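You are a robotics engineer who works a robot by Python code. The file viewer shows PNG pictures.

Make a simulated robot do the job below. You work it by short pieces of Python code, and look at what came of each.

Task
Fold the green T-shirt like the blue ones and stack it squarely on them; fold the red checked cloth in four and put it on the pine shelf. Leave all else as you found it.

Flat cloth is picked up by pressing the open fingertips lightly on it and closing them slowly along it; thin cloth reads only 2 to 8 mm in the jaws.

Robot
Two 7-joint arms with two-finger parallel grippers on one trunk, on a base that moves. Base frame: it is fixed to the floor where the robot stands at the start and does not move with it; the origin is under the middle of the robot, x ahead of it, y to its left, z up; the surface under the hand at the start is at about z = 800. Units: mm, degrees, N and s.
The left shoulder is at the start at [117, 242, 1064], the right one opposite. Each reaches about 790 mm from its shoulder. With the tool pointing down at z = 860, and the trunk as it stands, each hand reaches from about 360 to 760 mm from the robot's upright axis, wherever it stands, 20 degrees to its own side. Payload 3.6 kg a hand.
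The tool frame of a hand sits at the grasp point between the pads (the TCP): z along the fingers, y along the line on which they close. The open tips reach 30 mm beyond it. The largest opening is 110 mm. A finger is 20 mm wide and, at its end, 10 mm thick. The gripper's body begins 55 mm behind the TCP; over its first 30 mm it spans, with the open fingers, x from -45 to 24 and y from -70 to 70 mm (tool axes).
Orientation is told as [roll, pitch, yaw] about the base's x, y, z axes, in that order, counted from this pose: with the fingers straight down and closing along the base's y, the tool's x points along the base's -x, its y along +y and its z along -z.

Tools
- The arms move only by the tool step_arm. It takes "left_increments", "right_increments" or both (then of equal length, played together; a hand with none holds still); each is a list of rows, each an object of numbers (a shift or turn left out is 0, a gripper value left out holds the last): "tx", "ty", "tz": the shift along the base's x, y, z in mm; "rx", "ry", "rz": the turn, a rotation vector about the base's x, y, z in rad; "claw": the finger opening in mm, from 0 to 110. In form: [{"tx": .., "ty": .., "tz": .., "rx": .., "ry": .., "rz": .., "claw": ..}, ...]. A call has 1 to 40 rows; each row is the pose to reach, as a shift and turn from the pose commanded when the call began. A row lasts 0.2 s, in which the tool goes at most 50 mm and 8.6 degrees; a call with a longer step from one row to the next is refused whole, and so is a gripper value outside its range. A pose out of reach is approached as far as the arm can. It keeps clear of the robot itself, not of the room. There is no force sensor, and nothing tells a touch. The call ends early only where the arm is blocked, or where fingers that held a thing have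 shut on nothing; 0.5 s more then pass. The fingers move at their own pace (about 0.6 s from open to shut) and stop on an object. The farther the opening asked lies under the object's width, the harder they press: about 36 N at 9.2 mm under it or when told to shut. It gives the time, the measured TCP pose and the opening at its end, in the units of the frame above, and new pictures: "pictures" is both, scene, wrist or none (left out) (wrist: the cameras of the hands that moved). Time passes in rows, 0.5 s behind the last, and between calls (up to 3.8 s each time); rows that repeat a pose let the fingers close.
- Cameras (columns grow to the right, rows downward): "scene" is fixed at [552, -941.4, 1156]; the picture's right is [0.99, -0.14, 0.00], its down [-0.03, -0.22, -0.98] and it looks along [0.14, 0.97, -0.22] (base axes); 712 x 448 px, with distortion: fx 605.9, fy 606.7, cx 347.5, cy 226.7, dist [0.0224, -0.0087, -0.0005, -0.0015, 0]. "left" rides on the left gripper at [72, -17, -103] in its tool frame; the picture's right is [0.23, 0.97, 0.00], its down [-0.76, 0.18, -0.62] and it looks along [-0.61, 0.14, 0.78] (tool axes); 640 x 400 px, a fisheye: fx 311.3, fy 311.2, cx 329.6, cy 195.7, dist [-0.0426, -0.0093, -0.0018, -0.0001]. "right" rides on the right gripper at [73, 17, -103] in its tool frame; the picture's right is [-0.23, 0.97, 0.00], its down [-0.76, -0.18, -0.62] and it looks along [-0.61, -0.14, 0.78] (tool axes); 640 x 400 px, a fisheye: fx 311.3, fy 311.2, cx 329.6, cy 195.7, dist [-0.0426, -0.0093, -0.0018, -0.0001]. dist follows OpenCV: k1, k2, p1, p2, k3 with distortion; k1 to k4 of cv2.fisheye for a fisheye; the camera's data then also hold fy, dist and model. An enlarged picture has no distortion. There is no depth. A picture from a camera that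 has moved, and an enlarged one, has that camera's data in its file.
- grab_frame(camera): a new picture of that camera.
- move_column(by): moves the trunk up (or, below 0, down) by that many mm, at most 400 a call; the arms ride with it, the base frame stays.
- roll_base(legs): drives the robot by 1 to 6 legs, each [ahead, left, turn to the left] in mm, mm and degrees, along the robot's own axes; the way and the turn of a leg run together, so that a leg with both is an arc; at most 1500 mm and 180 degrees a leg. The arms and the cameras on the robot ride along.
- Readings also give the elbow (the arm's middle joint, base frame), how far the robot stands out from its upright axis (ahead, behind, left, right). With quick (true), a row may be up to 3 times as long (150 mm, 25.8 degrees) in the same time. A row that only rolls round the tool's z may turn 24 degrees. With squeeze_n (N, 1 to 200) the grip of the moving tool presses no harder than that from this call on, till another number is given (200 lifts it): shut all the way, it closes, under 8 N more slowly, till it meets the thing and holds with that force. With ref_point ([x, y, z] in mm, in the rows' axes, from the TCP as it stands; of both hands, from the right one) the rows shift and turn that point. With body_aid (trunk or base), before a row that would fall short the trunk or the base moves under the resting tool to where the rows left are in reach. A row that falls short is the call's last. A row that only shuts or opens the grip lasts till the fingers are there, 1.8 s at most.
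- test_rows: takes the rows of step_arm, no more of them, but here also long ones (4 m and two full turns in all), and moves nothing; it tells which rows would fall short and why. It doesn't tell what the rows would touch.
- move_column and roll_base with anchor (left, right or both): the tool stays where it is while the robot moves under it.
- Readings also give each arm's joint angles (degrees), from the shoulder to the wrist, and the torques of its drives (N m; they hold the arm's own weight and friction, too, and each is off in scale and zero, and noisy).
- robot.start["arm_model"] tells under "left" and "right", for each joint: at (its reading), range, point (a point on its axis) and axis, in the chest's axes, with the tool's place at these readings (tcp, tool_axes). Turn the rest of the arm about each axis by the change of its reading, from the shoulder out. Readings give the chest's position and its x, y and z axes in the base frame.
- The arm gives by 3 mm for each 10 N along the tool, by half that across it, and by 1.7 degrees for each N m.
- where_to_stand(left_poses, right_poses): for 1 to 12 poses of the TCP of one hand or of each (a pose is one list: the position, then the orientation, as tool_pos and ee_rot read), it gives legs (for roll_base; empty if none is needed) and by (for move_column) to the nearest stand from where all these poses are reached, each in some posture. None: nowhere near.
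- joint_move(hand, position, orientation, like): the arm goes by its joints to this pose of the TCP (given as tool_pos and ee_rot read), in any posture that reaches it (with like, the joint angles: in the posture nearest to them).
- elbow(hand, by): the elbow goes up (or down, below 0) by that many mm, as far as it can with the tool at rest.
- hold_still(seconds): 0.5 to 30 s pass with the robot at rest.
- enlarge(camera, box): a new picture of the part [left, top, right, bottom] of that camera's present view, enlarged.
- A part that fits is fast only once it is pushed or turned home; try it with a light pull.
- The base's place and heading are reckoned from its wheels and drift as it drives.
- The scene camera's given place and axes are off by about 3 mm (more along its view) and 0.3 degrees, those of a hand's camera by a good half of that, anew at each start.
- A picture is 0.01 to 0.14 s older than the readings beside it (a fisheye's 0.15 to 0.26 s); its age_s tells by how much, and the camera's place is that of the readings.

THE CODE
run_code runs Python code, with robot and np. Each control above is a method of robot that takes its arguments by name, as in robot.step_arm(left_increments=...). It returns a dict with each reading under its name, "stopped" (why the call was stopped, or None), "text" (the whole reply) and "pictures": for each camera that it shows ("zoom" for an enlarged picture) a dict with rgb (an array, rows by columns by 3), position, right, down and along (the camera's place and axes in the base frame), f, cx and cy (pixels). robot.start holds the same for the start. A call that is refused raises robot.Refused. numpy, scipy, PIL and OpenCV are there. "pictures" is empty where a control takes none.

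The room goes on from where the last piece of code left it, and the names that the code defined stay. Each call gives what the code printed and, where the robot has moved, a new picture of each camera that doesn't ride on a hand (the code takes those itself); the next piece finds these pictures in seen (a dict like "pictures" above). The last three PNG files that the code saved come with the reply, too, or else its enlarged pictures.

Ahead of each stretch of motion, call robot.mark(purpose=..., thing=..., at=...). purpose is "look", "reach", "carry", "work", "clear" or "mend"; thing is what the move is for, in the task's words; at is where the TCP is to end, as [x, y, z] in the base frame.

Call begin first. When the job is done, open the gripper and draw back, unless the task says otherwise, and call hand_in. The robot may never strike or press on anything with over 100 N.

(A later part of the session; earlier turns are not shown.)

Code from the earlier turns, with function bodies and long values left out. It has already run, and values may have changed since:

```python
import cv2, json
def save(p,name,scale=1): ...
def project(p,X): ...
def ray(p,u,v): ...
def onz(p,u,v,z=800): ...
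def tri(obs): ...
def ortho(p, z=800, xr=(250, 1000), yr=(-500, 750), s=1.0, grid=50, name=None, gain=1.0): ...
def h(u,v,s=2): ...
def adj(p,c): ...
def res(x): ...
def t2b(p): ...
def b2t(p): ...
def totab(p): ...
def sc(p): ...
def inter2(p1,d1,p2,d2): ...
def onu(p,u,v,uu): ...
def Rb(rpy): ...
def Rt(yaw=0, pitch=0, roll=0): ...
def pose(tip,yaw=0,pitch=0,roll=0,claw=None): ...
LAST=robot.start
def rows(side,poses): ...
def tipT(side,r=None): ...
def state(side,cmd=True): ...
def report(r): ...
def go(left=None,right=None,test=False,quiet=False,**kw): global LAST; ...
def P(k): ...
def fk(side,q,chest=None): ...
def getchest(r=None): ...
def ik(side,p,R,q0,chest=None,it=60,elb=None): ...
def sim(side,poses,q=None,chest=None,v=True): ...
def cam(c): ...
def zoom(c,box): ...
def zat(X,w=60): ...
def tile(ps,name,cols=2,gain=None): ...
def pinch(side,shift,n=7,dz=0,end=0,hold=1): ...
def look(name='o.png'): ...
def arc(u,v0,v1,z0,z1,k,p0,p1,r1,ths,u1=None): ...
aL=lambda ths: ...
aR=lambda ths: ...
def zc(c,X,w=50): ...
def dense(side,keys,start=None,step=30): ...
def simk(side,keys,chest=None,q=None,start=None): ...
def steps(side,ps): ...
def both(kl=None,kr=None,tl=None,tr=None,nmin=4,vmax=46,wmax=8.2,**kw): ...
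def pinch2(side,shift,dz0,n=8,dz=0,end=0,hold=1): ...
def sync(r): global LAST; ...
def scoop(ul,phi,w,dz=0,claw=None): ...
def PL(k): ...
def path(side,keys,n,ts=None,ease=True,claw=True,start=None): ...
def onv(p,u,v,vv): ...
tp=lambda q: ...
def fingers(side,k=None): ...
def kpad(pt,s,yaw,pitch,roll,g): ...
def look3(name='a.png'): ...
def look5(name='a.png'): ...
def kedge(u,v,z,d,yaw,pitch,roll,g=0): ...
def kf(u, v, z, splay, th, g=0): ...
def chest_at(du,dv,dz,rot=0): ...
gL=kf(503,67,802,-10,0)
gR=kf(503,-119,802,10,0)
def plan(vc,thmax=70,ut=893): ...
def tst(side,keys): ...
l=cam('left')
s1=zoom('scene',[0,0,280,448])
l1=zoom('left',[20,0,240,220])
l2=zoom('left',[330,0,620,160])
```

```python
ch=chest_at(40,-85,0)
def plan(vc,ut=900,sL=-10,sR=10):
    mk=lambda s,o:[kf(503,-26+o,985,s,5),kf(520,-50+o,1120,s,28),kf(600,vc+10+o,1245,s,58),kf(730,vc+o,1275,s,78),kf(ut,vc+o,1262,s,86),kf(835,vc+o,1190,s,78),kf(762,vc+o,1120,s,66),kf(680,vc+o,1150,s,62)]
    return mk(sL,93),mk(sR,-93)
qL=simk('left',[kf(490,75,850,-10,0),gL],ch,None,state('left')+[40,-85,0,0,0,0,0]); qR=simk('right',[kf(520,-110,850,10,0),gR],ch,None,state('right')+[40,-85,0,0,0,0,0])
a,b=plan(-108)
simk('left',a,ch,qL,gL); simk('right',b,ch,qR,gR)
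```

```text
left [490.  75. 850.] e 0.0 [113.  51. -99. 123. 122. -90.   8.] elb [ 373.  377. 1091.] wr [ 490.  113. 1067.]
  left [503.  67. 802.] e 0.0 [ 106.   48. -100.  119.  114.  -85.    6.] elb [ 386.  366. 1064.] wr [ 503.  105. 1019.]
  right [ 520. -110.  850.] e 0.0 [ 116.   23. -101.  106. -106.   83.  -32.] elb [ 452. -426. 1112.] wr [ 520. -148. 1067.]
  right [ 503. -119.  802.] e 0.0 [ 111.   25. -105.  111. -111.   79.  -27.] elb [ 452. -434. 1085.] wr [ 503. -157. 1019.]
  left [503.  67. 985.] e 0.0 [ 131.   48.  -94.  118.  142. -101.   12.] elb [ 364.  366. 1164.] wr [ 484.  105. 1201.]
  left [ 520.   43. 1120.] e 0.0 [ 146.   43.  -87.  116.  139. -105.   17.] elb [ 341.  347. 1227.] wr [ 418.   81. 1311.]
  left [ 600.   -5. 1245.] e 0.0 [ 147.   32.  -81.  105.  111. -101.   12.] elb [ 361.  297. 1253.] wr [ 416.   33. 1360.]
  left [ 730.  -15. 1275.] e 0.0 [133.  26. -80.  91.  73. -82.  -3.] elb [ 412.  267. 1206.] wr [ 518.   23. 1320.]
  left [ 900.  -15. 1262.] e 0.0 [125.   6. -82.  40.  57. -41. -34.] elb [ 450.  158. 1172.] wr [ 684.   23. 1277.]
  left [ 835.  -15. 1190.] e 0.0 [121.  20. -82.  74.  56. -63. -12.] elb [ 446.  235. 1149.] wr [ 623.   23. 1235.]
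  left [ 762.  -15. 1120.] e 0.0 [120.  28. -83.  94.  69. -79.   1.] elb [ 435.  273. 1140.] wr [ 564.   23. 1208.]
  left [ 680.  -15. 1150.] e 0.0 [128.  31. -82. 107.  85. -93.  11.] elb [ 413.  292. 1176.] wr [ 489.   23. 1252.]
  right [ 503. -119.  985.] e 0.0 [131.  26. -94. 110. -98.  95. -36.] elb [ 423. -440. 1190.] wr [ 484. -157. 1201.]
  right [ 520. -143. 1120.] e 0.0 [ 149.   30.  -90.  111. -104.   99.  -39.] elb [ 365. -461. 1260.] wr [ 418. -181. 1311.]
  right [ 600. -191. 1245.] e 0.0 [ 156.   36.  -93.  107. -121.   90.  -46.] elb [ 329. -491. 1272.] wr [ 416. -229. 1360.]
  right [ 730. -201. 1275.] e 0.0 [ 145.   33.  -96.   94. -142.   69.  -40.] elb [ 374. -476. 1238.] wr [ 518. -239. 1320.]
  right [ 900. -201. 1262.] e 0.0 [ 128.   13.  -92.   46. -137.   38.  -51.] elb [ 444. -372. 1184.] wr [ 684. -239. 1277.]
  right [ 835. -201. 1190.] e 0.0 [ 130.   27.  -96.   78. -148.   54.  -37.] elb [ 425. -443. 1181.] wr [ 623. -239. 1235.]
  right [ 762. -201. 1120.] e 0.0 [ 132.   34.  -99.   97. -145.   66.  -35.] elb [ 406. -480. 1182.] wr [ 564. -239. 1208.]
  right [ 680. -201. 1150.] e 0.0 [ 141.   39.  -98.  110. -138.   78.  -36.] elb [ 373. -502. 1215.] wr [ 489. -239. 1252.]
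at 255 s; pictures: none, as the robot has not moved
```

```python
robot.mark(purpose='reach',thing='red checked cloth',at=list(map(float,P(gR)[0])))
r=robot.roll_base(legs=[[40,-85,0]]); sync(r); report(r); print(r['text'][:300])
print(state('left'),state('right'))
# scene check of the told fingertips
tile([zat(tipT('left'),40),zat(tipT('right'),40)],'a.png')
for sd in('left','right'):
    z=zat(tipT(sd),40); f=fingers(sd,np.r_[tipT(sd),state(sd)[3:6],LAST[sd+'_opening']])
    print(sd,[project(z,np.array(v)).round().tolist() for v in f.values()])
```

```text
t 257.0 stopped None
left tip [409.8  -3.4 852.1] ypr [ -7.9  -0.1 -30.9] err [0. 0. 0.] open 28.0 elbow [ 363.3  386.8 1096.1] 
   q [116.4, 52.8, -107.5, 137.3, 112.7, -57.7, 86.9] tau [7.07, -1.1, 5.33, 0.17, 0.1, 0.62, 0.01]
right tip [668.4 -35.8 853.9] ypr [-8.  -8.   3.1] err [0. 0. 0.] open 25.8 elbow [ 460.7 -270.1 1115.1] 
   q [116.9, -5.7, -110.2, 55.9, -100.2, 86.9, -138.3] tau [17.5, 1.66, 4.48, -2.75, -0.1, -0.29, -0.05]
chest [121.8, -108.5, 1070.5] base [28.1, -88.2, -9.1] [660.0, 300.0, 540.0, 300.0]
t: 257.0
left_tool_pos: [408.4, -54.9, 877.8]
left_ee_rot: [-30.9, -0.1, -17.2]
left_opening: 28.0
left_joint angles: [116.4, 52.8, -107.5, 137.3, 112.7, -57.7, 86.9]
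left_joint torques: [7.07, -1.1, 5.33, 0.17, 0.1, 0.62, 0.01]
left_elbow: [421.0, 323.0, 1096.1]
right_tool_pos: [649.4, -143.7, 883.
[409.8  -3.4 852.1  -7.9  -0.1 -30.9  28. ] [668.4 -35.8 853.9  -8.   -8.    3.1  26. ]
left [[[382.0, 215.0], [268.0, 208.0], [357.0, 202.0], [241.0, 195.0]], [[451.0, 248.0], [339.0, 241.0], [475.0, 259.0], [364.0, 253.0]]]
right [[[409.0, 258.0], [285.0, 266.0], [399.0, 284.0], [273.0, 292.0]], [[434.0, 192.0], [313.0, 201.0], [444.0, 167.0], [324.0, 176.0]]]
at 257 s; pictures: scene, a.png
```

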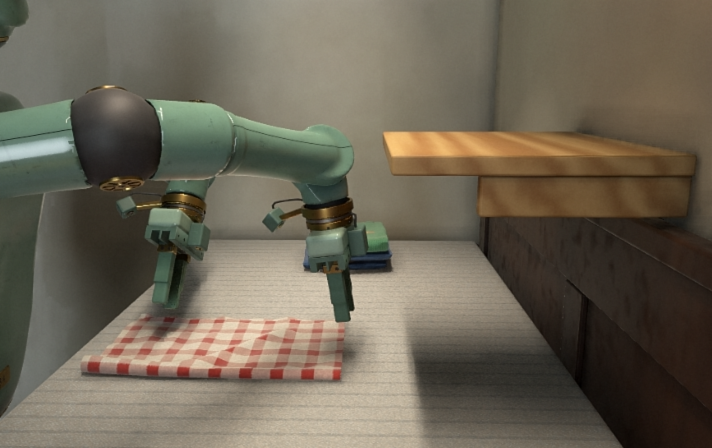

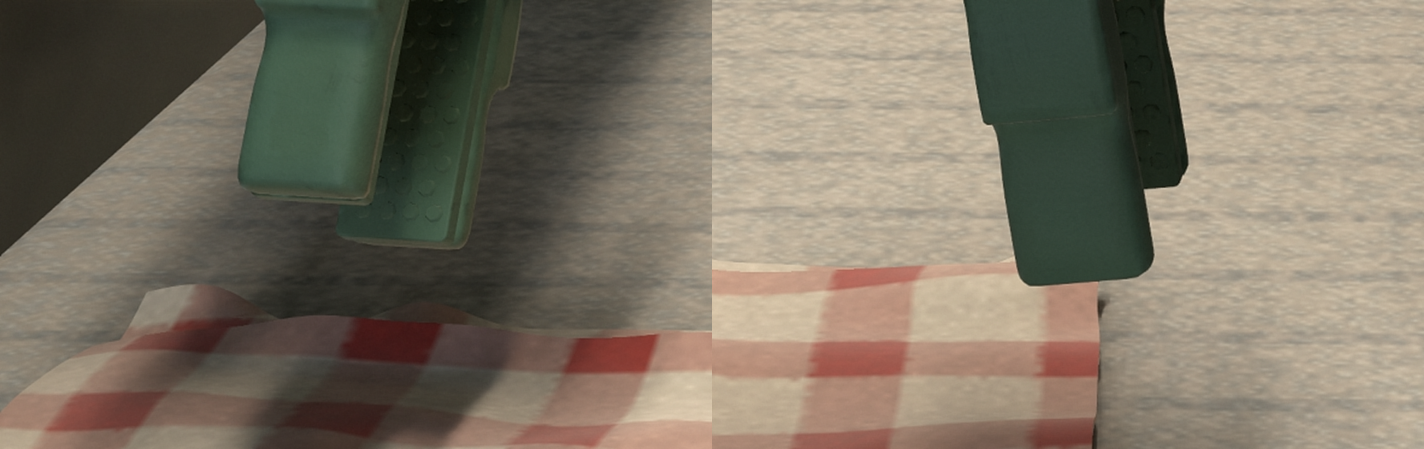

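```python
kL=[[455,55,862,-45,-4,-14,36],kf(503,68,836,-10,0,42)]
kR=[[590,-105,866,-45,0,2,36],kf(503,-119,838,10,0,42)]
Lp,Rp=both(kL,kR,nmin=12)
r=go(Lp,Rp,test=True)
if 'every row' in r['text']:
    robot.mark(purpose='reach',thing='red checked cloth',at=list(map(float,Rp[-1][0])))
    go(Lp,Rp)
    A=[cam('left'),cam('right'),zat(np.array([500,-30,830]),130),zat(np.array([503,-119,815]),45)]
    tile(A,'a.png',gain=[1.1,1.7,1.1,1.2])
    tile([ortho(A[0],803,(320,690),(-180,140),2,20,gain=1.1),ortho(A[1],806,(320,690),(-180,140),2,20,gain=1.7)],'b.png')
```

```text
every row is in reach
t 260.3 stopped None
left tip [502.6  68.4 835.8] ypr [-90.1 -10.    0.1] err [-0.5  0.4 -0.2] open 43.0 elbow [ 383.2  369.4 1079. ] 
   q [109.9, 48.4, -97.5, 120.3, 119.9, -89.8, 7.4] tau [8.86, -0.37, 6.21, 0.1, -0.01, 0.33, 0.11]
right tip [ 502.6 -118.5  838.4] ypr [-89.8   9.9   0.2] err [-0.5  0.6  0.5] open 41.8 elbow [ 448.4 -436.3 1106. ] 
   q [114.7, 25.5, -102.0, 111.7, -108.3, 82.5, -28.9] tau [14.62, -0.32, 6.1, -1.32, -0.02, -0.27, -0.07]
chest [121.5, -108.1, 1070.6] base [28.1, -88.2, -9.1] [520.0, 300.0, 520.0, 410.0]
at 260 s; pictures: scene, a.png, b.png
```

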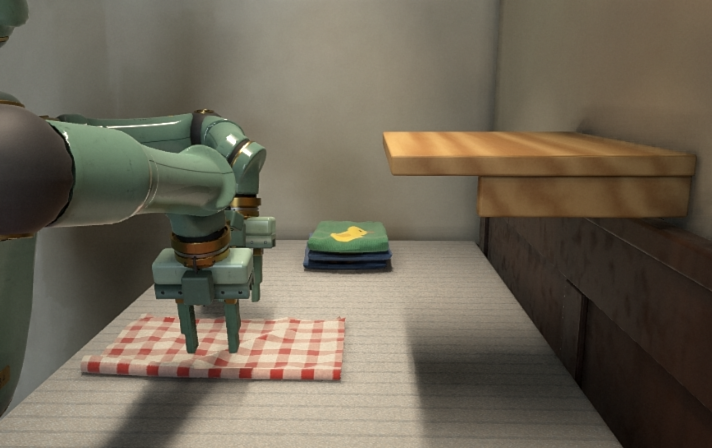

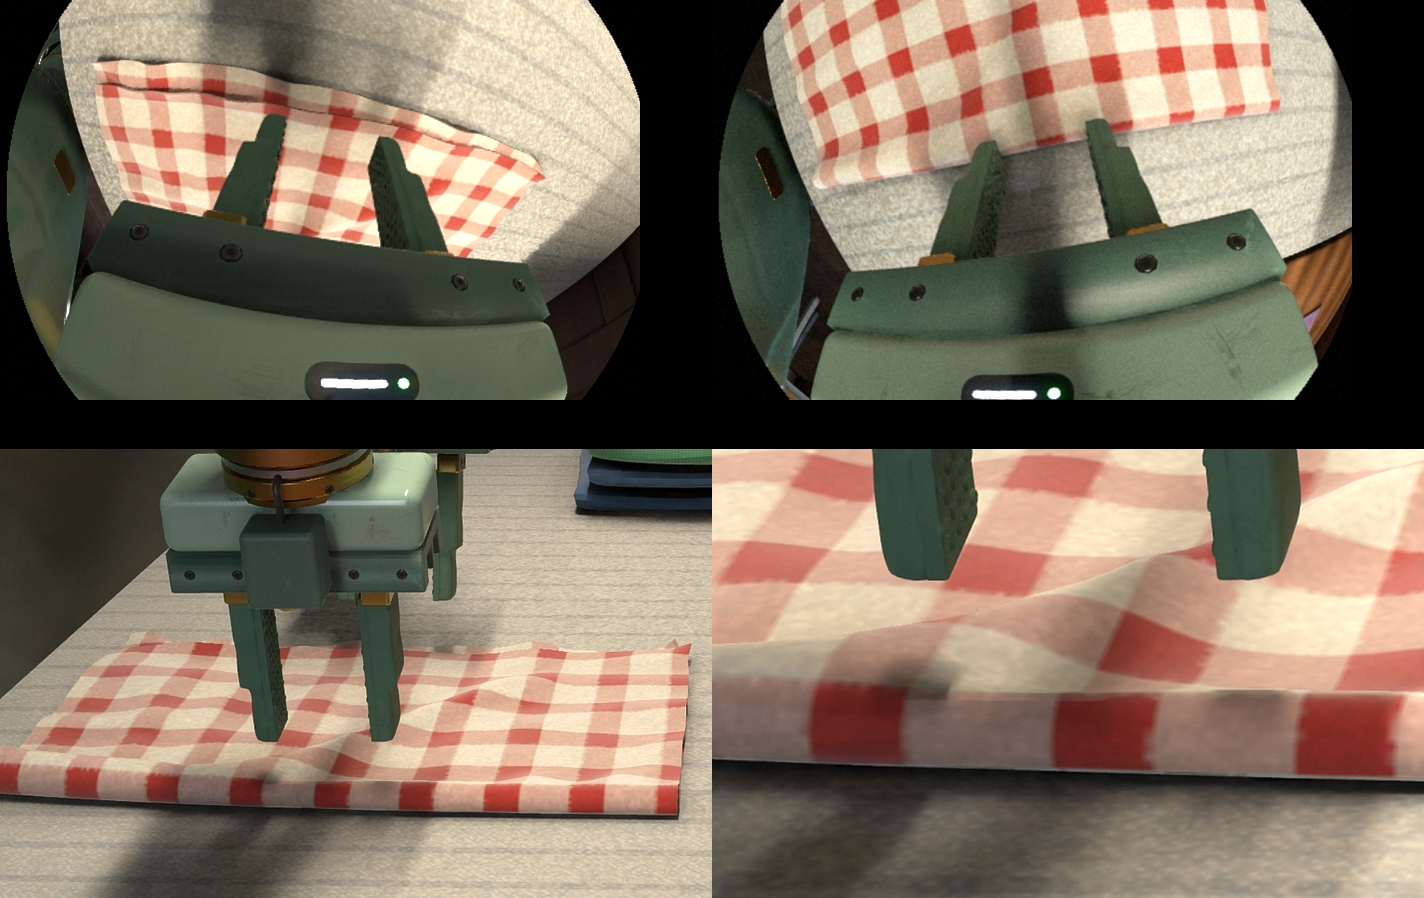

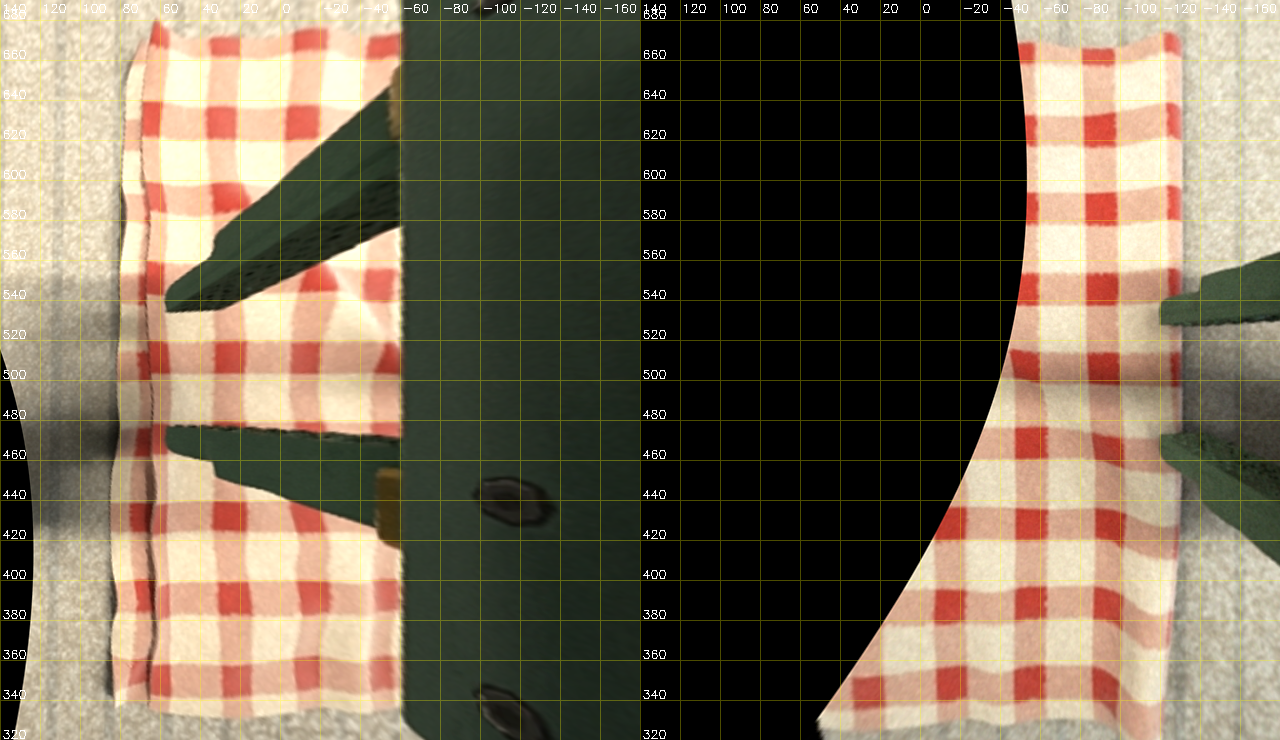

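```python
kL=[kf(503.5,71.5,812,-7.5,0,42),kf(503.5,71.5,801.3,-7,0,42)]
kR=[kf(499.5,-121,816,7.5,0,42),kf(499.5,-121,803,7,0,42)]
Lp,Rp=both(kL,kR,nmin=6)
r=go(Lp,Rp,test=True)
if 'every row' in r['text']:
    robot.mark(purpose='reach',thing='red checked cloth',at=list(map(float,Rp[-1][0])))
    go(Lp,Rp)
    def look6(name='a.png'):
        f=lambda p:cv2.resize(p['rgb'],(560,560),interpolation=cv2.INTER_AREA)[40:489]
        A=[zoom('left',[230,50,430,200]),zoom('right',[230,50,430,200]),zat(np.array([500,-30,830]),130),zat(tipT('right')+[0,0,8],40)]
        tile([f(A[0]),f(A[1]),A[2],A[3]],name,gain=[1.2,1.8,1.1,1.2]); return A
    A=look6()
```

```text
every row is in reach
t 262.1 stopped None
left tip [503.5  71.6 801.9] ypr [-90.1  -6.9   0. ] err [-0.   0.1  0.6] open 40.0 elbow [ 390.7  360.9 1068. ] 
   q [107.4, 46.2, -101.1, 118.9, 114.5, -88.5, 8.1] tau [8.09, 0.14, 5.32, 0.2, 0.25, 0.25, 0.05]
right tip [ 498.6 -121.1  803.6] ypr [-89.9   7.    0. ] err [-0.9 -0.1  0.6] open 41.8 elbow [ 453.7 -425.3 1092.2] 
   q [112.0, 23.2, -105.5, 110.7, -111.9, 81.6, -26.9] tau [13.91, -0.51, 5.47, -1.07, -0.21, -0.29, -0.06]
chest [120.7, -108.3, 1071.6] base [28.1, -88.2, -9.1] [520.0, 300.0, 510.0, 400.0]
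at 262 s; pictures: scene, a.png
```

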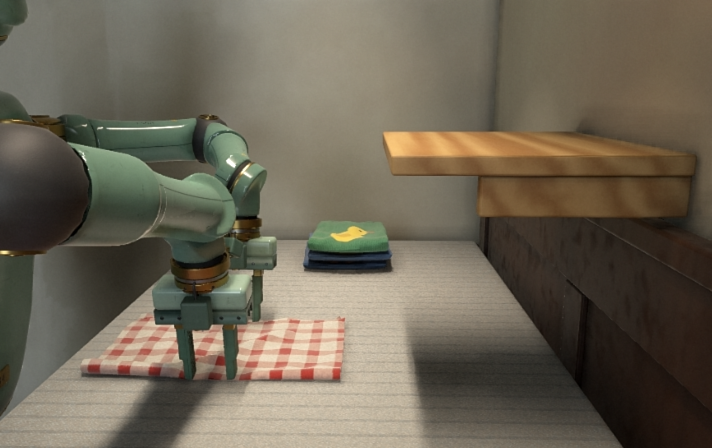

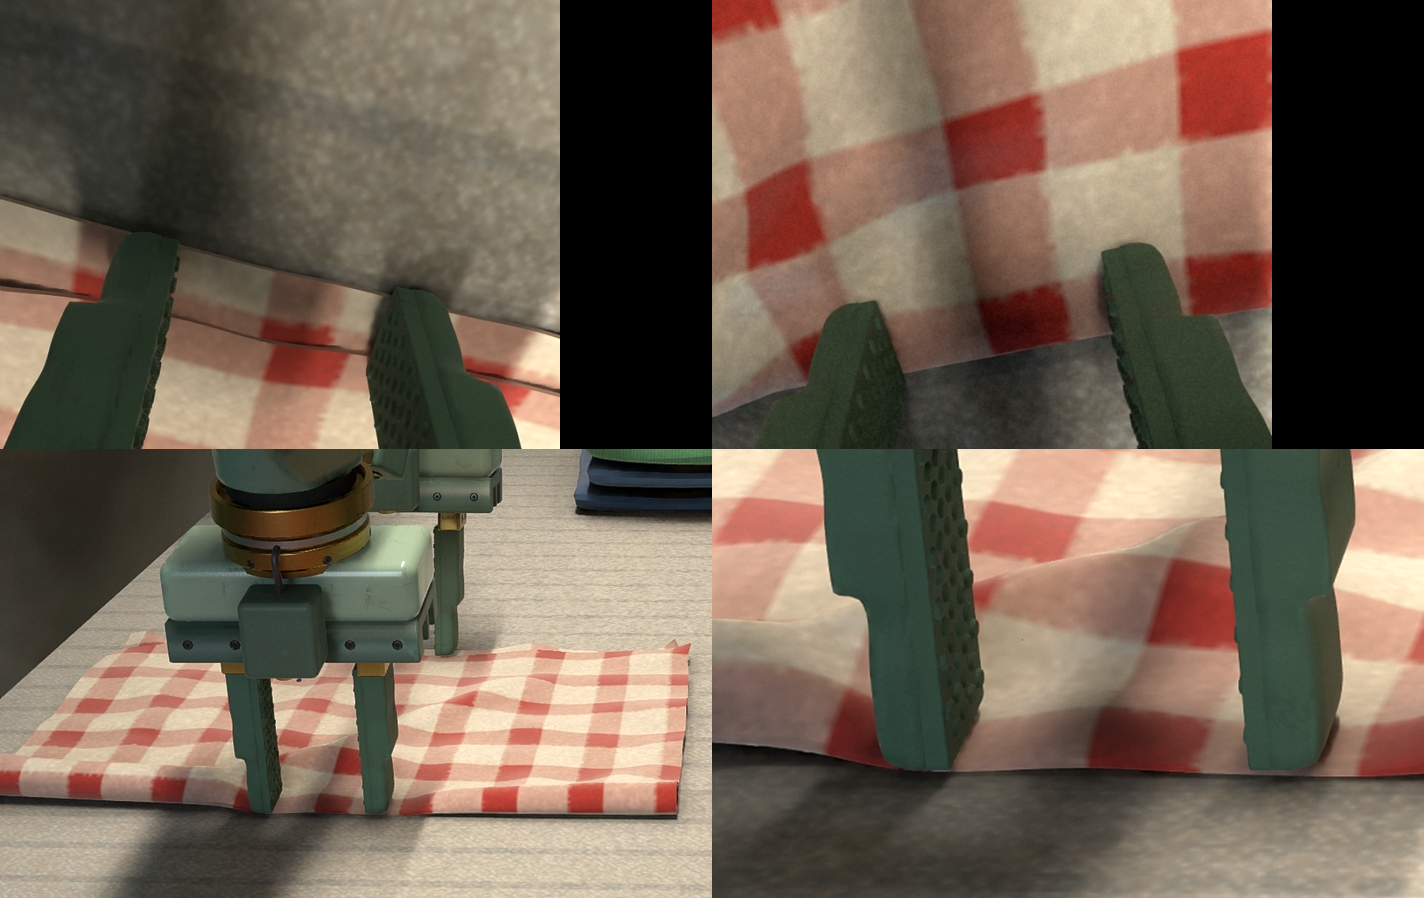

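```python
Lp=pinch2('left',[0,0,0],-1.5,n=9,dz=0.8); Rp=pinch2('right',[0,0,0],-1.7,n=9,dz=0.8)
robot.mark(purpose='reach',thing='red checked cloth',at=list(map(float,Rp[-1][0])))
go(Lp,Rp); A=look6()
```

```text
t 271.0 stopped None
left tip [503.2  71.4 801.8] ypr [-90.2  -6.9  -0.1] err [-0.2 -0.1  1.2] open 3.0 elbow [ 390.8  359.9 1068. ] 
   q [107.4, 46.1, -101.0, 118.8, 114.6, -88.5, 8.0] tau [7.77, -0.54, 4.89, -0.2, -0.05, 0.12, 0.04]
right tip [ 498.6 -121.1  803.5] ypr [-90.    6.9   0. ] err [-0.9 -0.   1.4] open 4.8 elbow [ 453.3 -424.2 1092. ] 
   q [112.1, 23.1, -105.5, 110.6, -111.9, 81.7, -26.8] tau [13.35, 0.29, 4.82, -0.96, -0.2, -0.29, -0.02]
chest [120.5, -108.2, 1071.6] base [28.1, -88.2, -9.1] [520.0, 300.0, 510.0, 400.0]
at 271 s; pictures: scene, a.png
```

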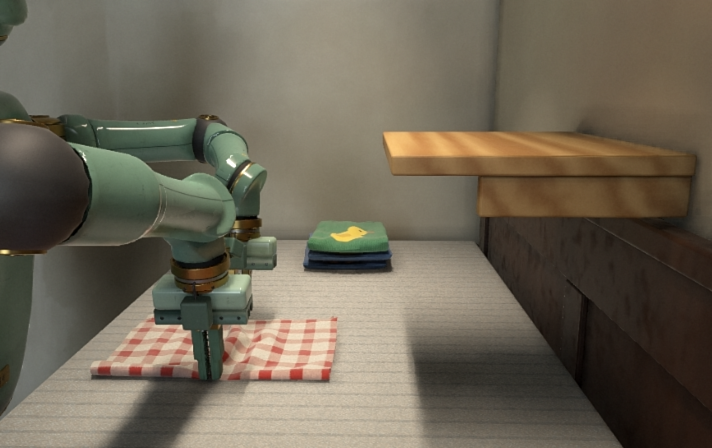

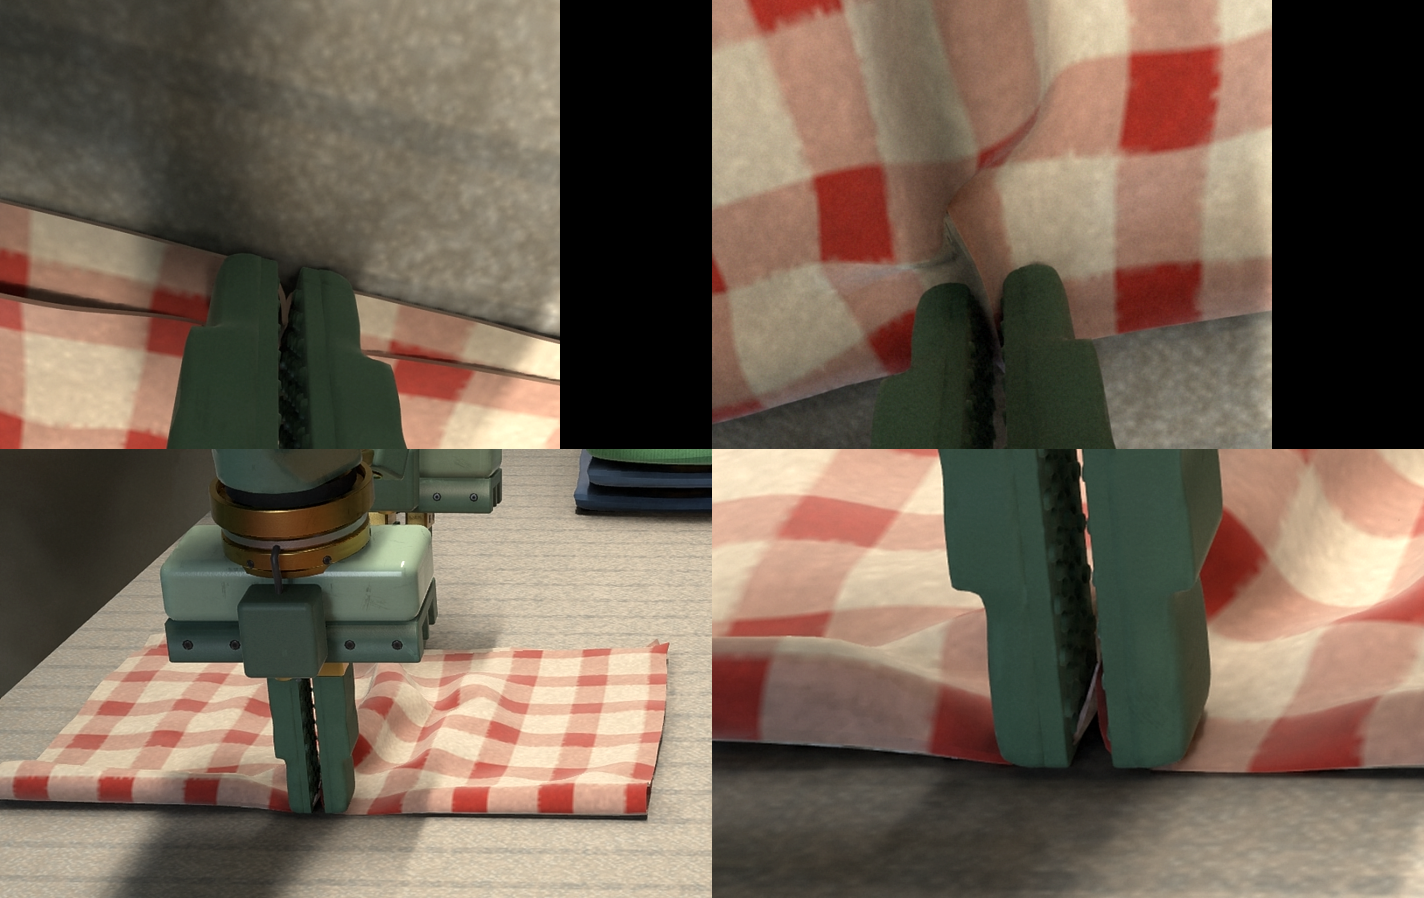

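```python
kL=[kf(503,72,840,-7,0),kf(502,72.5,905,-8,0)]
kR=[kf(500,-121.5,841,7,0),kf(501,-122,906,8,0)]
Lp,Rp=both(kL,kR,nmin=7)
r=go(Lp,Rp,test=True)
def look7(name='a.png',w=130,dz=-60):
    c=(tipT('left')+tipT('right'))/2+[0,0,dz]
    A=[cam('left'),cam('right'),zat(c,w),zoom('left',[230,30,430,200])]
    tile([A[0],A[1],A[2],cv2.resize(A[3]['rgb'],(449,449),interpolation=cv2.INTER_AREA)],name,gain=[1.1,1.7,1.1,1.3]); return A
if 'every row' in r['text']:
    robot.mark(purpose='work',thing='red checked cloth',at=list(map(float,Rp[-1][0])))
    go(Lp,Rp); A=look7()
```

```text
every row is in reach
t 272.9 stopped None
left tip [501.9  72.5 904.6] ypr [-90.1  -8.1   0. ] err [-0.1  0.  -0.4] open 3.0 elbow [ 378.6  365.9 1123.2] 
   q [120.7, 47.6, -96.9, 119.2, 133.2, -97.3, 10.0] tau [8.77, -1.45, 6.37, -1.81, 0.1, 0.14, 0.01]
right tip [ 500.2 -122.1  906.4] ypr [-89.9   7.7   0. ] err [-0.8  0.   0.4] open 4.8 elbow [ 439.8 -433.6 1149. ] 
   q [122.6, 25.0, -98.3, 110.4, -102.0, 90.9, -33.5] tau [13.94, 0.33, 6.06, -2.57, -0.08, -0.27, -0.08]
chest [121.1, -108.2, 1071.5] base [28.1, -88.2, -9.1] [520.0, 300.0, 520.0, 410.0]
at 273 s; pictures: scene, a.png
```

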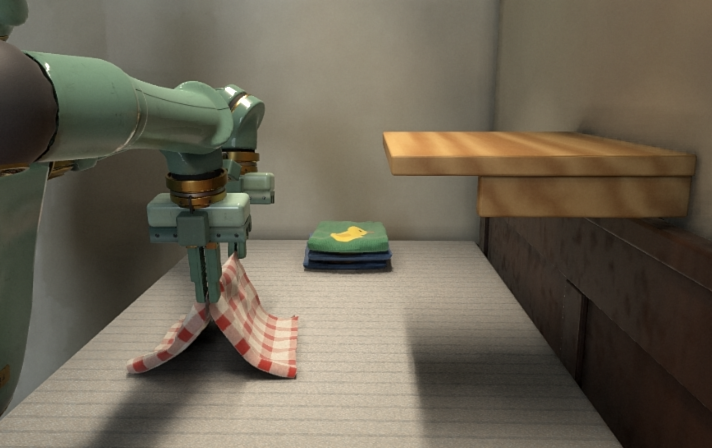

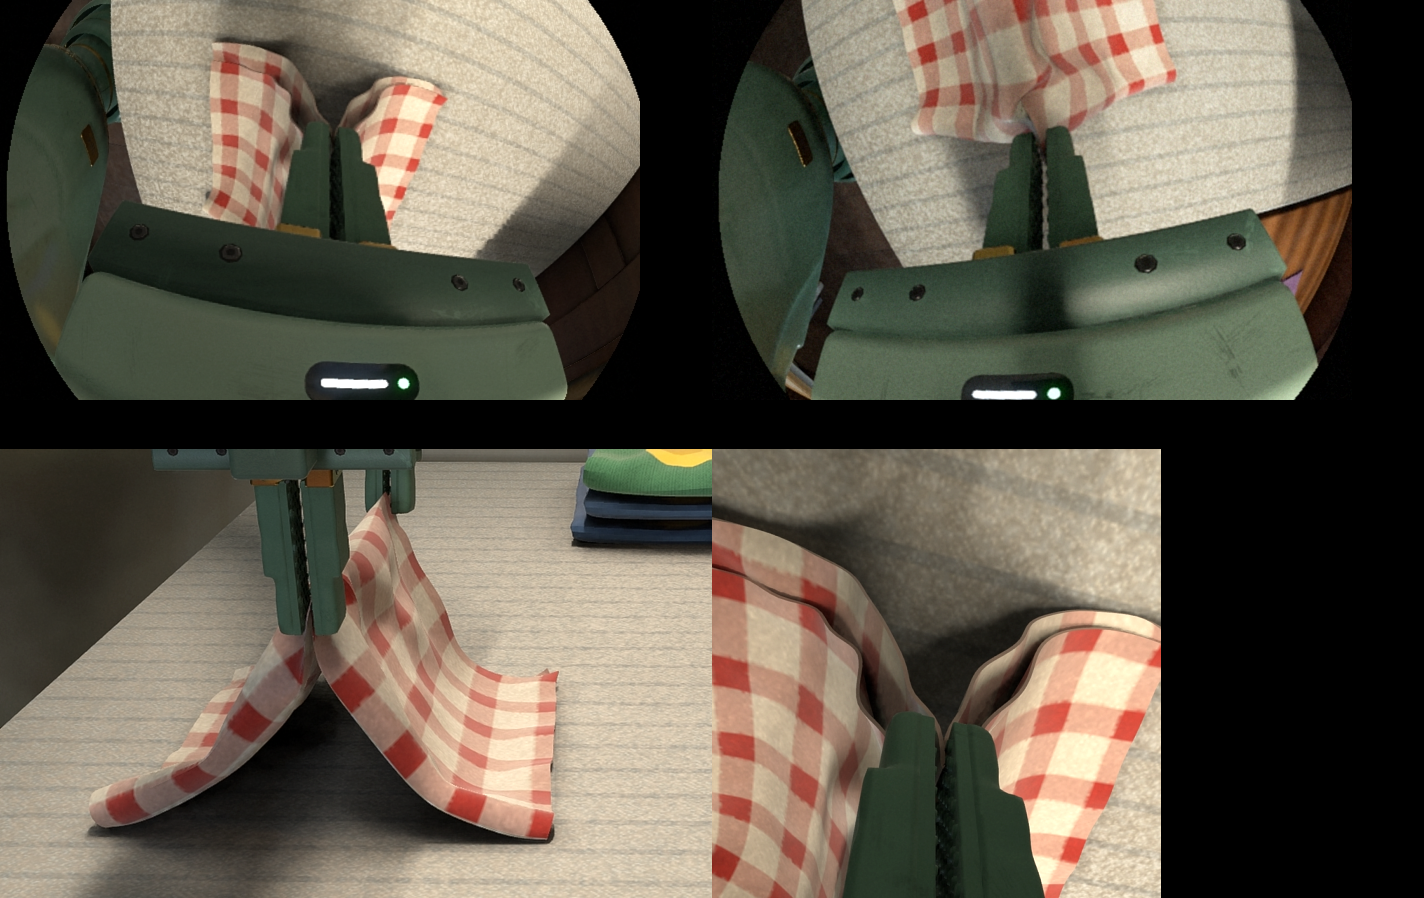

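```python
HW=97.3
def pair(u,vc,z,th,g=0,sp=9,hw=None):
    hw=hw or HW
    return kf(u,vc+hw,z,-sp,th,g),kf(u,vc-hw,z,sp,th,g)
def pairs(L): 
    x=[pair(*k) for k in L]; return [a for a,b in x],[b for a,b in x]
kL,kR=pairs([(502,-26,990,3),(520,-50,1110,24),(570,-90,1215,50),(635,-108,1268,66)])
Lp,Rp=both(kL,kR,nmin=19)
print([round(np.linalg.norm(tp(a)-tp(b)),1) for a,b in zip(Lp,Rp)],steps('left',Lp))
r=go(Lp,Rp,test=True)
if 'every row' in r['text']:
    robot.mark(purpose='carry',thing='red checked cloth',at=list(map(float,P(pair(762,-108,1120,66)[1])[0])))
    go(Lp,Rp); A=look7(dz=-90)
```

```text
[np.float64(194.5), np.float64(194.5), np.float64(194.5), np.float64(194.6), np.float64(194.6), np.float64(194.7), np.float64(194.8), np.float64(194.8), np.float64(194.7), np.float64(194.7), np.float64(194.7), np.float64(194.7), np.float64(194.7), np.float64(194.7), np.float64(194.6), np.float64(194.6), np.float64(194.6), np.float64(194.6), np.float64(194.6)] (np.float64(26.883205964025404), np.float64(5.992976988782307))
every row is in reach
t 277.4 stopped None
left tip [ 634.9  -10.3 1267.3] ypr [-98.1  -3.6  66. ] err [-0.   0.4 -0.6] open 3.0 elbow [ 374.1  284.2 1247.9] 
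   q [144.6, 29.6, -80.7, 101.3, 99.5, -98.1, 9.4] tau [7.88, 0.55, 5.29, -3.51, -0.57, -0.13, 0.02]
right tip [ 635.1 -205.5 1267.8] ypr [-81.6   3.4  66.2] err [ 0.1 -0.2 -0.2] open 3.0 elbow [ 340.4 -494.5 1257.9] 
   q [152.1, 37.4, -90.2, 104.6, -130.6, 88.2, -48.3] tau [11.22, -0.99, 4.6, -4.09, -0.84, -0.72, -0.02]
chest [121.6, -108.3, 1070.4] base [28.1, -88.2, -9.1] [600.0, 300.0, 440.0, 470.0]
at 279 s; pictures: scene, a.png
```

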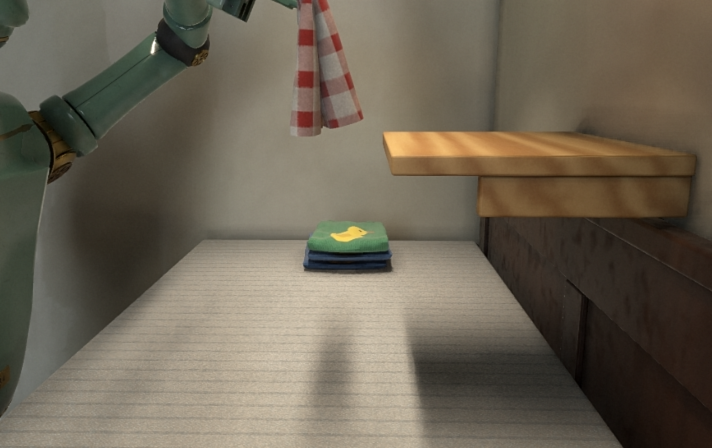

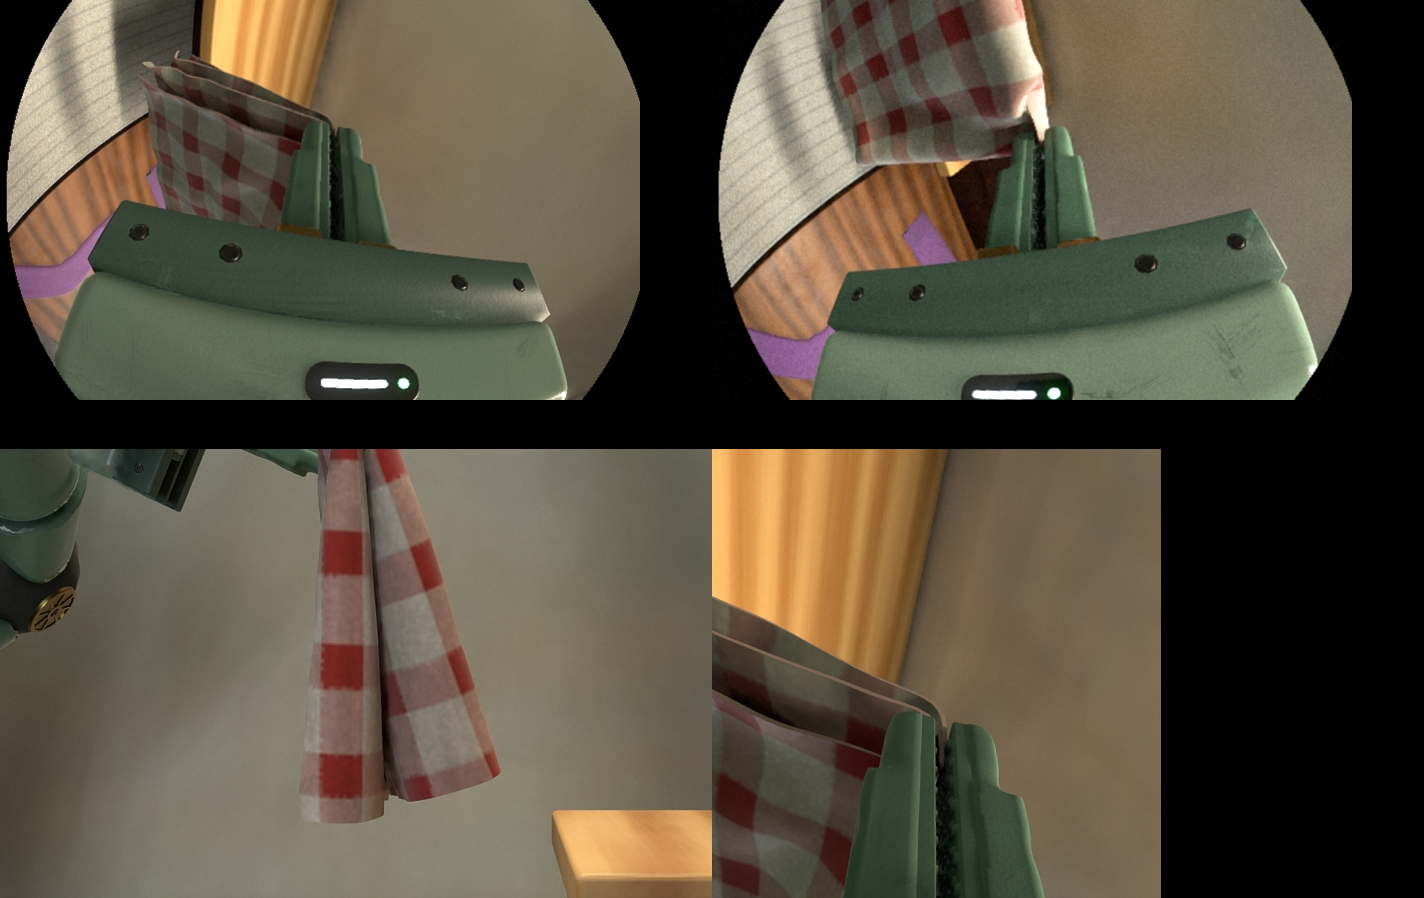

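```python
print([onv(A[2],x,y-449,-212).round() for x,y in[(302,818),(340,823),(383,815),(408,800),(499,774)]])
print('shelf',onz(A[2],553,811-449,1104).round(),onv(A[2],553,811-449,65).round(),onv(A[2],574,879-449,-290).round())
print('left cam shelf front',[onz(A[0],x,y,1104).round() for x,y in[(214,0),(212,60)]],'back',[onz(A[0],x,y,1104).round() for x,y in[(338,0),(322,100)]])
print('lower left corners',[onv(A[0],x,y,0).round() for x,y in[(150,62),(178,52)]],[onv(A[0],x,y,-16).round() for x,y in[(141,90)]])
print('right cam',[onv(A[1],x-712,y,-212).round() for x,y in[(858,162)]],'shelf corner',onz(A[1],952-712,175,1086).round(),onz(A[1],962-712,168,1104).round())
tile([zoom('left',[100,20,360,240]),zoom('right',[80,0,380,220])],'a.png',gain=[1.4,1.9])
```

```text
[array([ 622., -212., 1117.]), array([ 636., -212., 1115.]), array([ 653., -212., 1118.]), array([ 662., -212., 1124.]), array([ 696., -212., 1134.])]
shelf [ 725.   55. 1104.] [ 725.   65. 1103.] [ 721. -290. 1103.]
left cam shelf front [array([ 719.,   19., 1104.]), array([ 722.,  -45., 1104.])] back [array([ 998.,  -12., 1104.]), array([1047., -237., 1104.])]
lower left corners [array([ 624.,    0., 1140.]), array([ 646.,    0., 1144.])] [array([ 614.,  -16., 1141.])]
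right cam [array([ 645., -212., 1054.])] shelf corner [ 733. -275. 1086.] [ 735. -268. 1104.]
at 279 s; pictures: a.png
```

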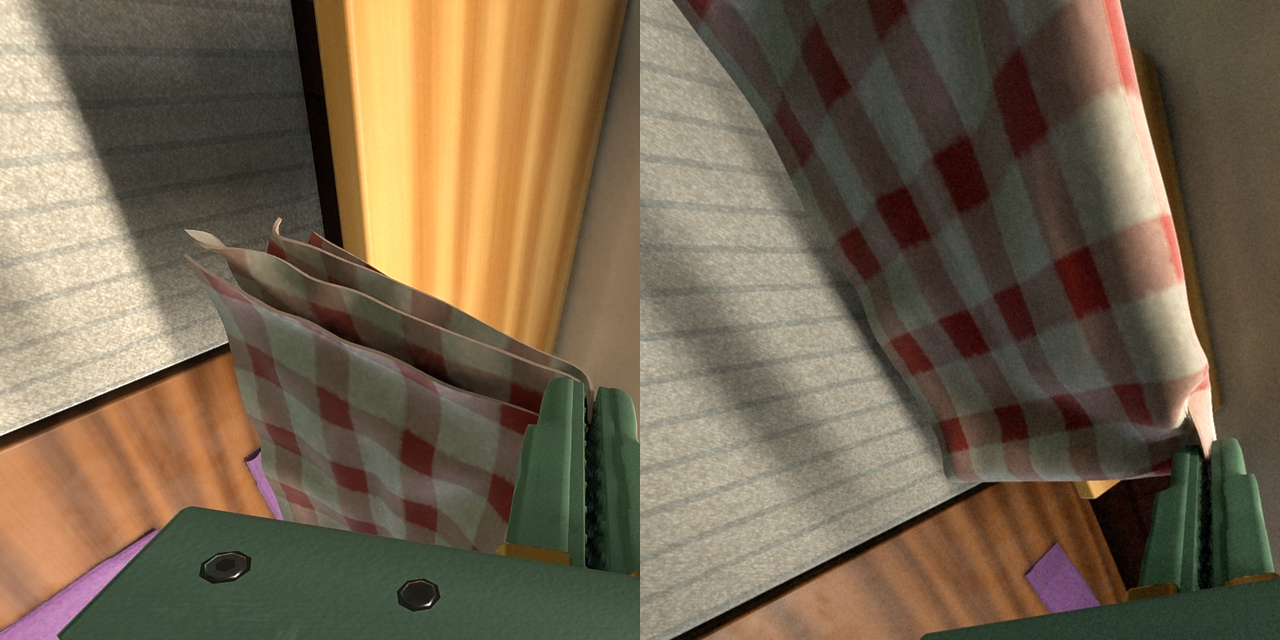

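```python
def pair(u,vc,z,th,g=0,sp=9,hw=None):
    hw=hw or HW
    return kf(u,vc+hw,z,-sp,th,g),kf(u,vc-hw,z,sp,th,g)
kL,kR=pairs([(700,-106,1284,74),(820,-104,1282,84,0,10),(922,-102,1268,90,0,11)])
Lp,Rp=both(kL,kR,nmin=14)
r=go(Lp,Rp,test=True)
if 'every row' in r['text']:
    go(Lp,Rp)
    def look8(name='a.png'):
        A=[cam('left'),cam('right'),zoom('scene',[350,0,680,207]),zoom('left',[100,0,380,240])]
        tile([A[0],A[1],A[2],cv2.resize(A[3]['rgb'],(449,449),interpolation=cv2.INTER_AREA)],name,gain=[1.1,1.7,1.1,1.2]); return A
    A=look8()
```

```text
every row is in reach
t 282.8 stopped None
left tip [ 922.1   -4.5 1266.8] ypr [-101.     0.1   89.8] err [ 0.1  0.2 -1.1] open 3.0 elbow [ 449.8  130.4 1167.9] 
   q [123.8, 0.8, -81.0, 25.8, 59.4, -29.4, -47.5] tau [13.18, 1.54, 2.08, 0.01, -0.23, 0.75, 0.03]
right tip [ 921.5 -198.6 1267.2] ypr [-79.1   0.   90. ] err [-0.5  0.8 -0.8] open 3.0 elbow [ 452.  -341.4 1169. ] 
   q [124.3, 7.8, -84.7, 34.1, -136.1, 29.8, -57.9] tau [19.61, 0.85, 3.11, -0.51, -0.42, -0.83, -0.01]
chest [121.3, -108.3, 1071.6] base [28.1, -88.2, -9.1] [880.0, 300.0, 300.0, 320.0]
at 285 s; pictures: scene, a.png
```

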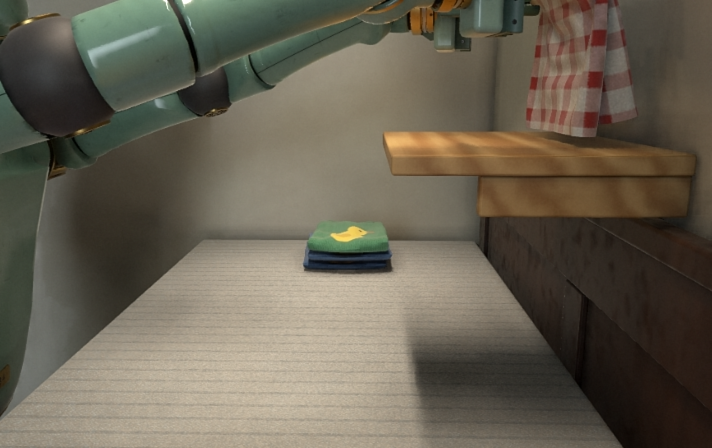

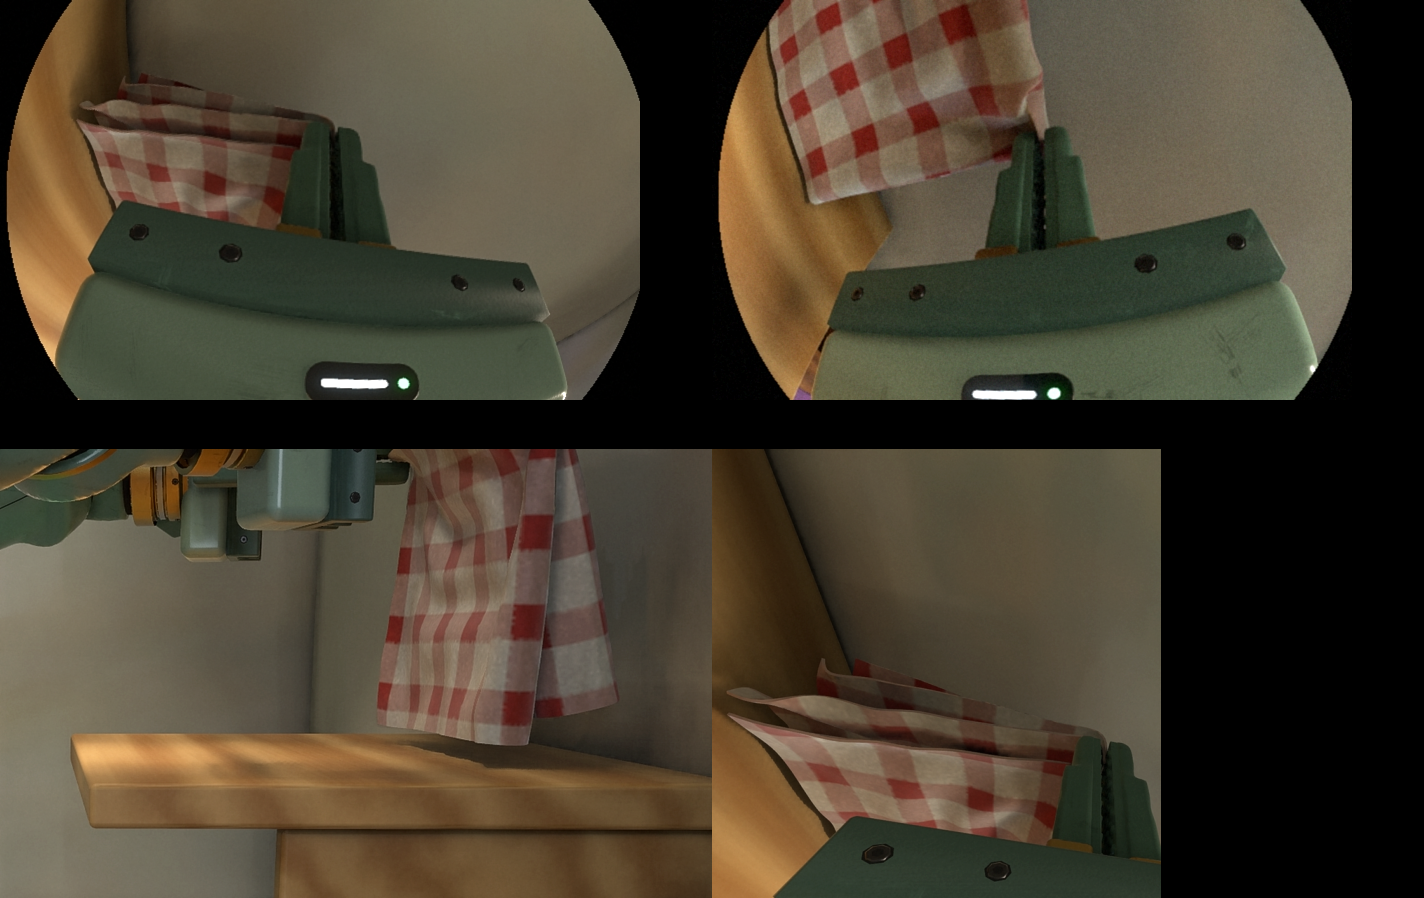

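```python
print('left near corner',tri([(A[0],77,120),(A[2],377,725-449)]))
print('right near corner',tri([(A[1],812-712,204),(A[2],503,743-449)]),[onv(A[2],x,y-449,-195).round() for x,y in[(503,743),(529,744),(536,717),(619,703)]])
print('shadow',[onz(A[0],x,y,1104).round() for x,y in[(72,122),(95,160),(115,210)]],[onz(A[1],x-712,y,1104).round() for x,y in[(765,50),(785,130),(803,200)]])
print('shelf back right corner',onz(A[1],890-712,232,1104), 'shelf right edge',onz(A[1],872-712,268,1104),onz(A[1],828-712,330,1104))
for u in(928,932,936):
    kL,kR=pairs([(u,-102,1258,90,0,11)]); Lp,Rp=both(kL,kR,nmin=2); go(Lp,Rp,test=True)
```

```text
left near corner (array([ 913.8,   -7.3, 1115.5]), [0.7987689838612109, 0.7987689838617402])
right near corner (array([ 918.5, -197.8, 1112.7]), [6.7179917802718565, 6.717991780271724]) [array([ 925., -195., 1117.]), array([ 938., -195., 1116.]), array([ 940., -195., 1129.]), array([ 978., -195., 1136.])]
shadow [array([ 919.,  -14., 1104.]), array([ 928.,  -57., 1104.]), array([ 927., -116., 1104.])] [array([ 917.,  -77., 1104.]), array([ 919., -141., 1104.]), array([ 911., -191., 1104.])]
shelf back right corner [ 987.  -267.5 1104. ] shelf right edge [ 941.4 -273.7 1104. ] [ 865.1 -268.8 1104. ]
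every row is in reach
every row is in reach
left hand would fall short: row 2 (row 2: the arm is stretched; short by 8.0 mm and 0.0 degrees; no clear posture reaches the last pose from here; it does with the base 100.0 mm ahead and 0.0 to the left; with body_aid the robot looks for a place from which the rows are in reach)
at 286 s; pictures: scene
```

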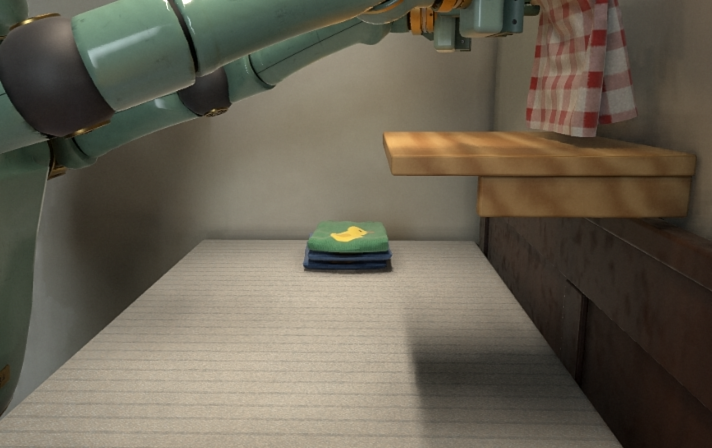

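```python
seq=[(927,1263,90,11),(928,1259,90,11),(921,1255.5,89,11),(908,1251,87,10.7),(892,1245,85,10.4),(874,1236,82,10),(855,1223,79,9.7),(836,1206,76,9.4),(818,1187,73,9),(802,1169,71,9),(789,1153,69,9),(780,1142,68,9),(776,1137,67,9)]
Lp=[P(pair(u,-102,z,th,0,sp)[0]) for u,z,th,sp in seq]; Rp=[P(pair(u,-102,z,th,0,sp)[1]) for u,z,th,sp in seq]
r=go(Lp,Rp,test=True)
if 'every row' in r['text']:
    go(Lp,Rp); A=look8()
```

```text
every row is in reach
t 288.5 stopped None
left tip [ 776.    -4.  1136.2] ypr [-98.3  -3.8  67.3] err [ 0.   0.7 -0.8] open 3.0 elbow [ 431.6  273.2 1153. ] 
   q [123.4, 27.4, -85.6, 90.4, 70.0, -75.9, -1.6] tau [11.5, -0.35, 6.98, -1.98, -0.49, 0.19, -0.01]
right tip [ 775.4 -199.7 1136.7] ypr [-81.8   3.4  67.2] err [-0.6 -0.3 -0.3] open 3.0 elbow [ 412.4 -469.5 1179. ] 
   q [130.8, 32.2, -95.8, 92.8, -145.2, 68.2, -39.0] tau [15.98, -1.06, 6.33, -3.02, -0.62, -0.53, -0.05]
chest [122.7, -108.5, 1068.3] base [28.1, -88.2, -9.1] [740.0, 300.0, 420.0, 450.0]
at 289 s; pictures: scene, a.png
```

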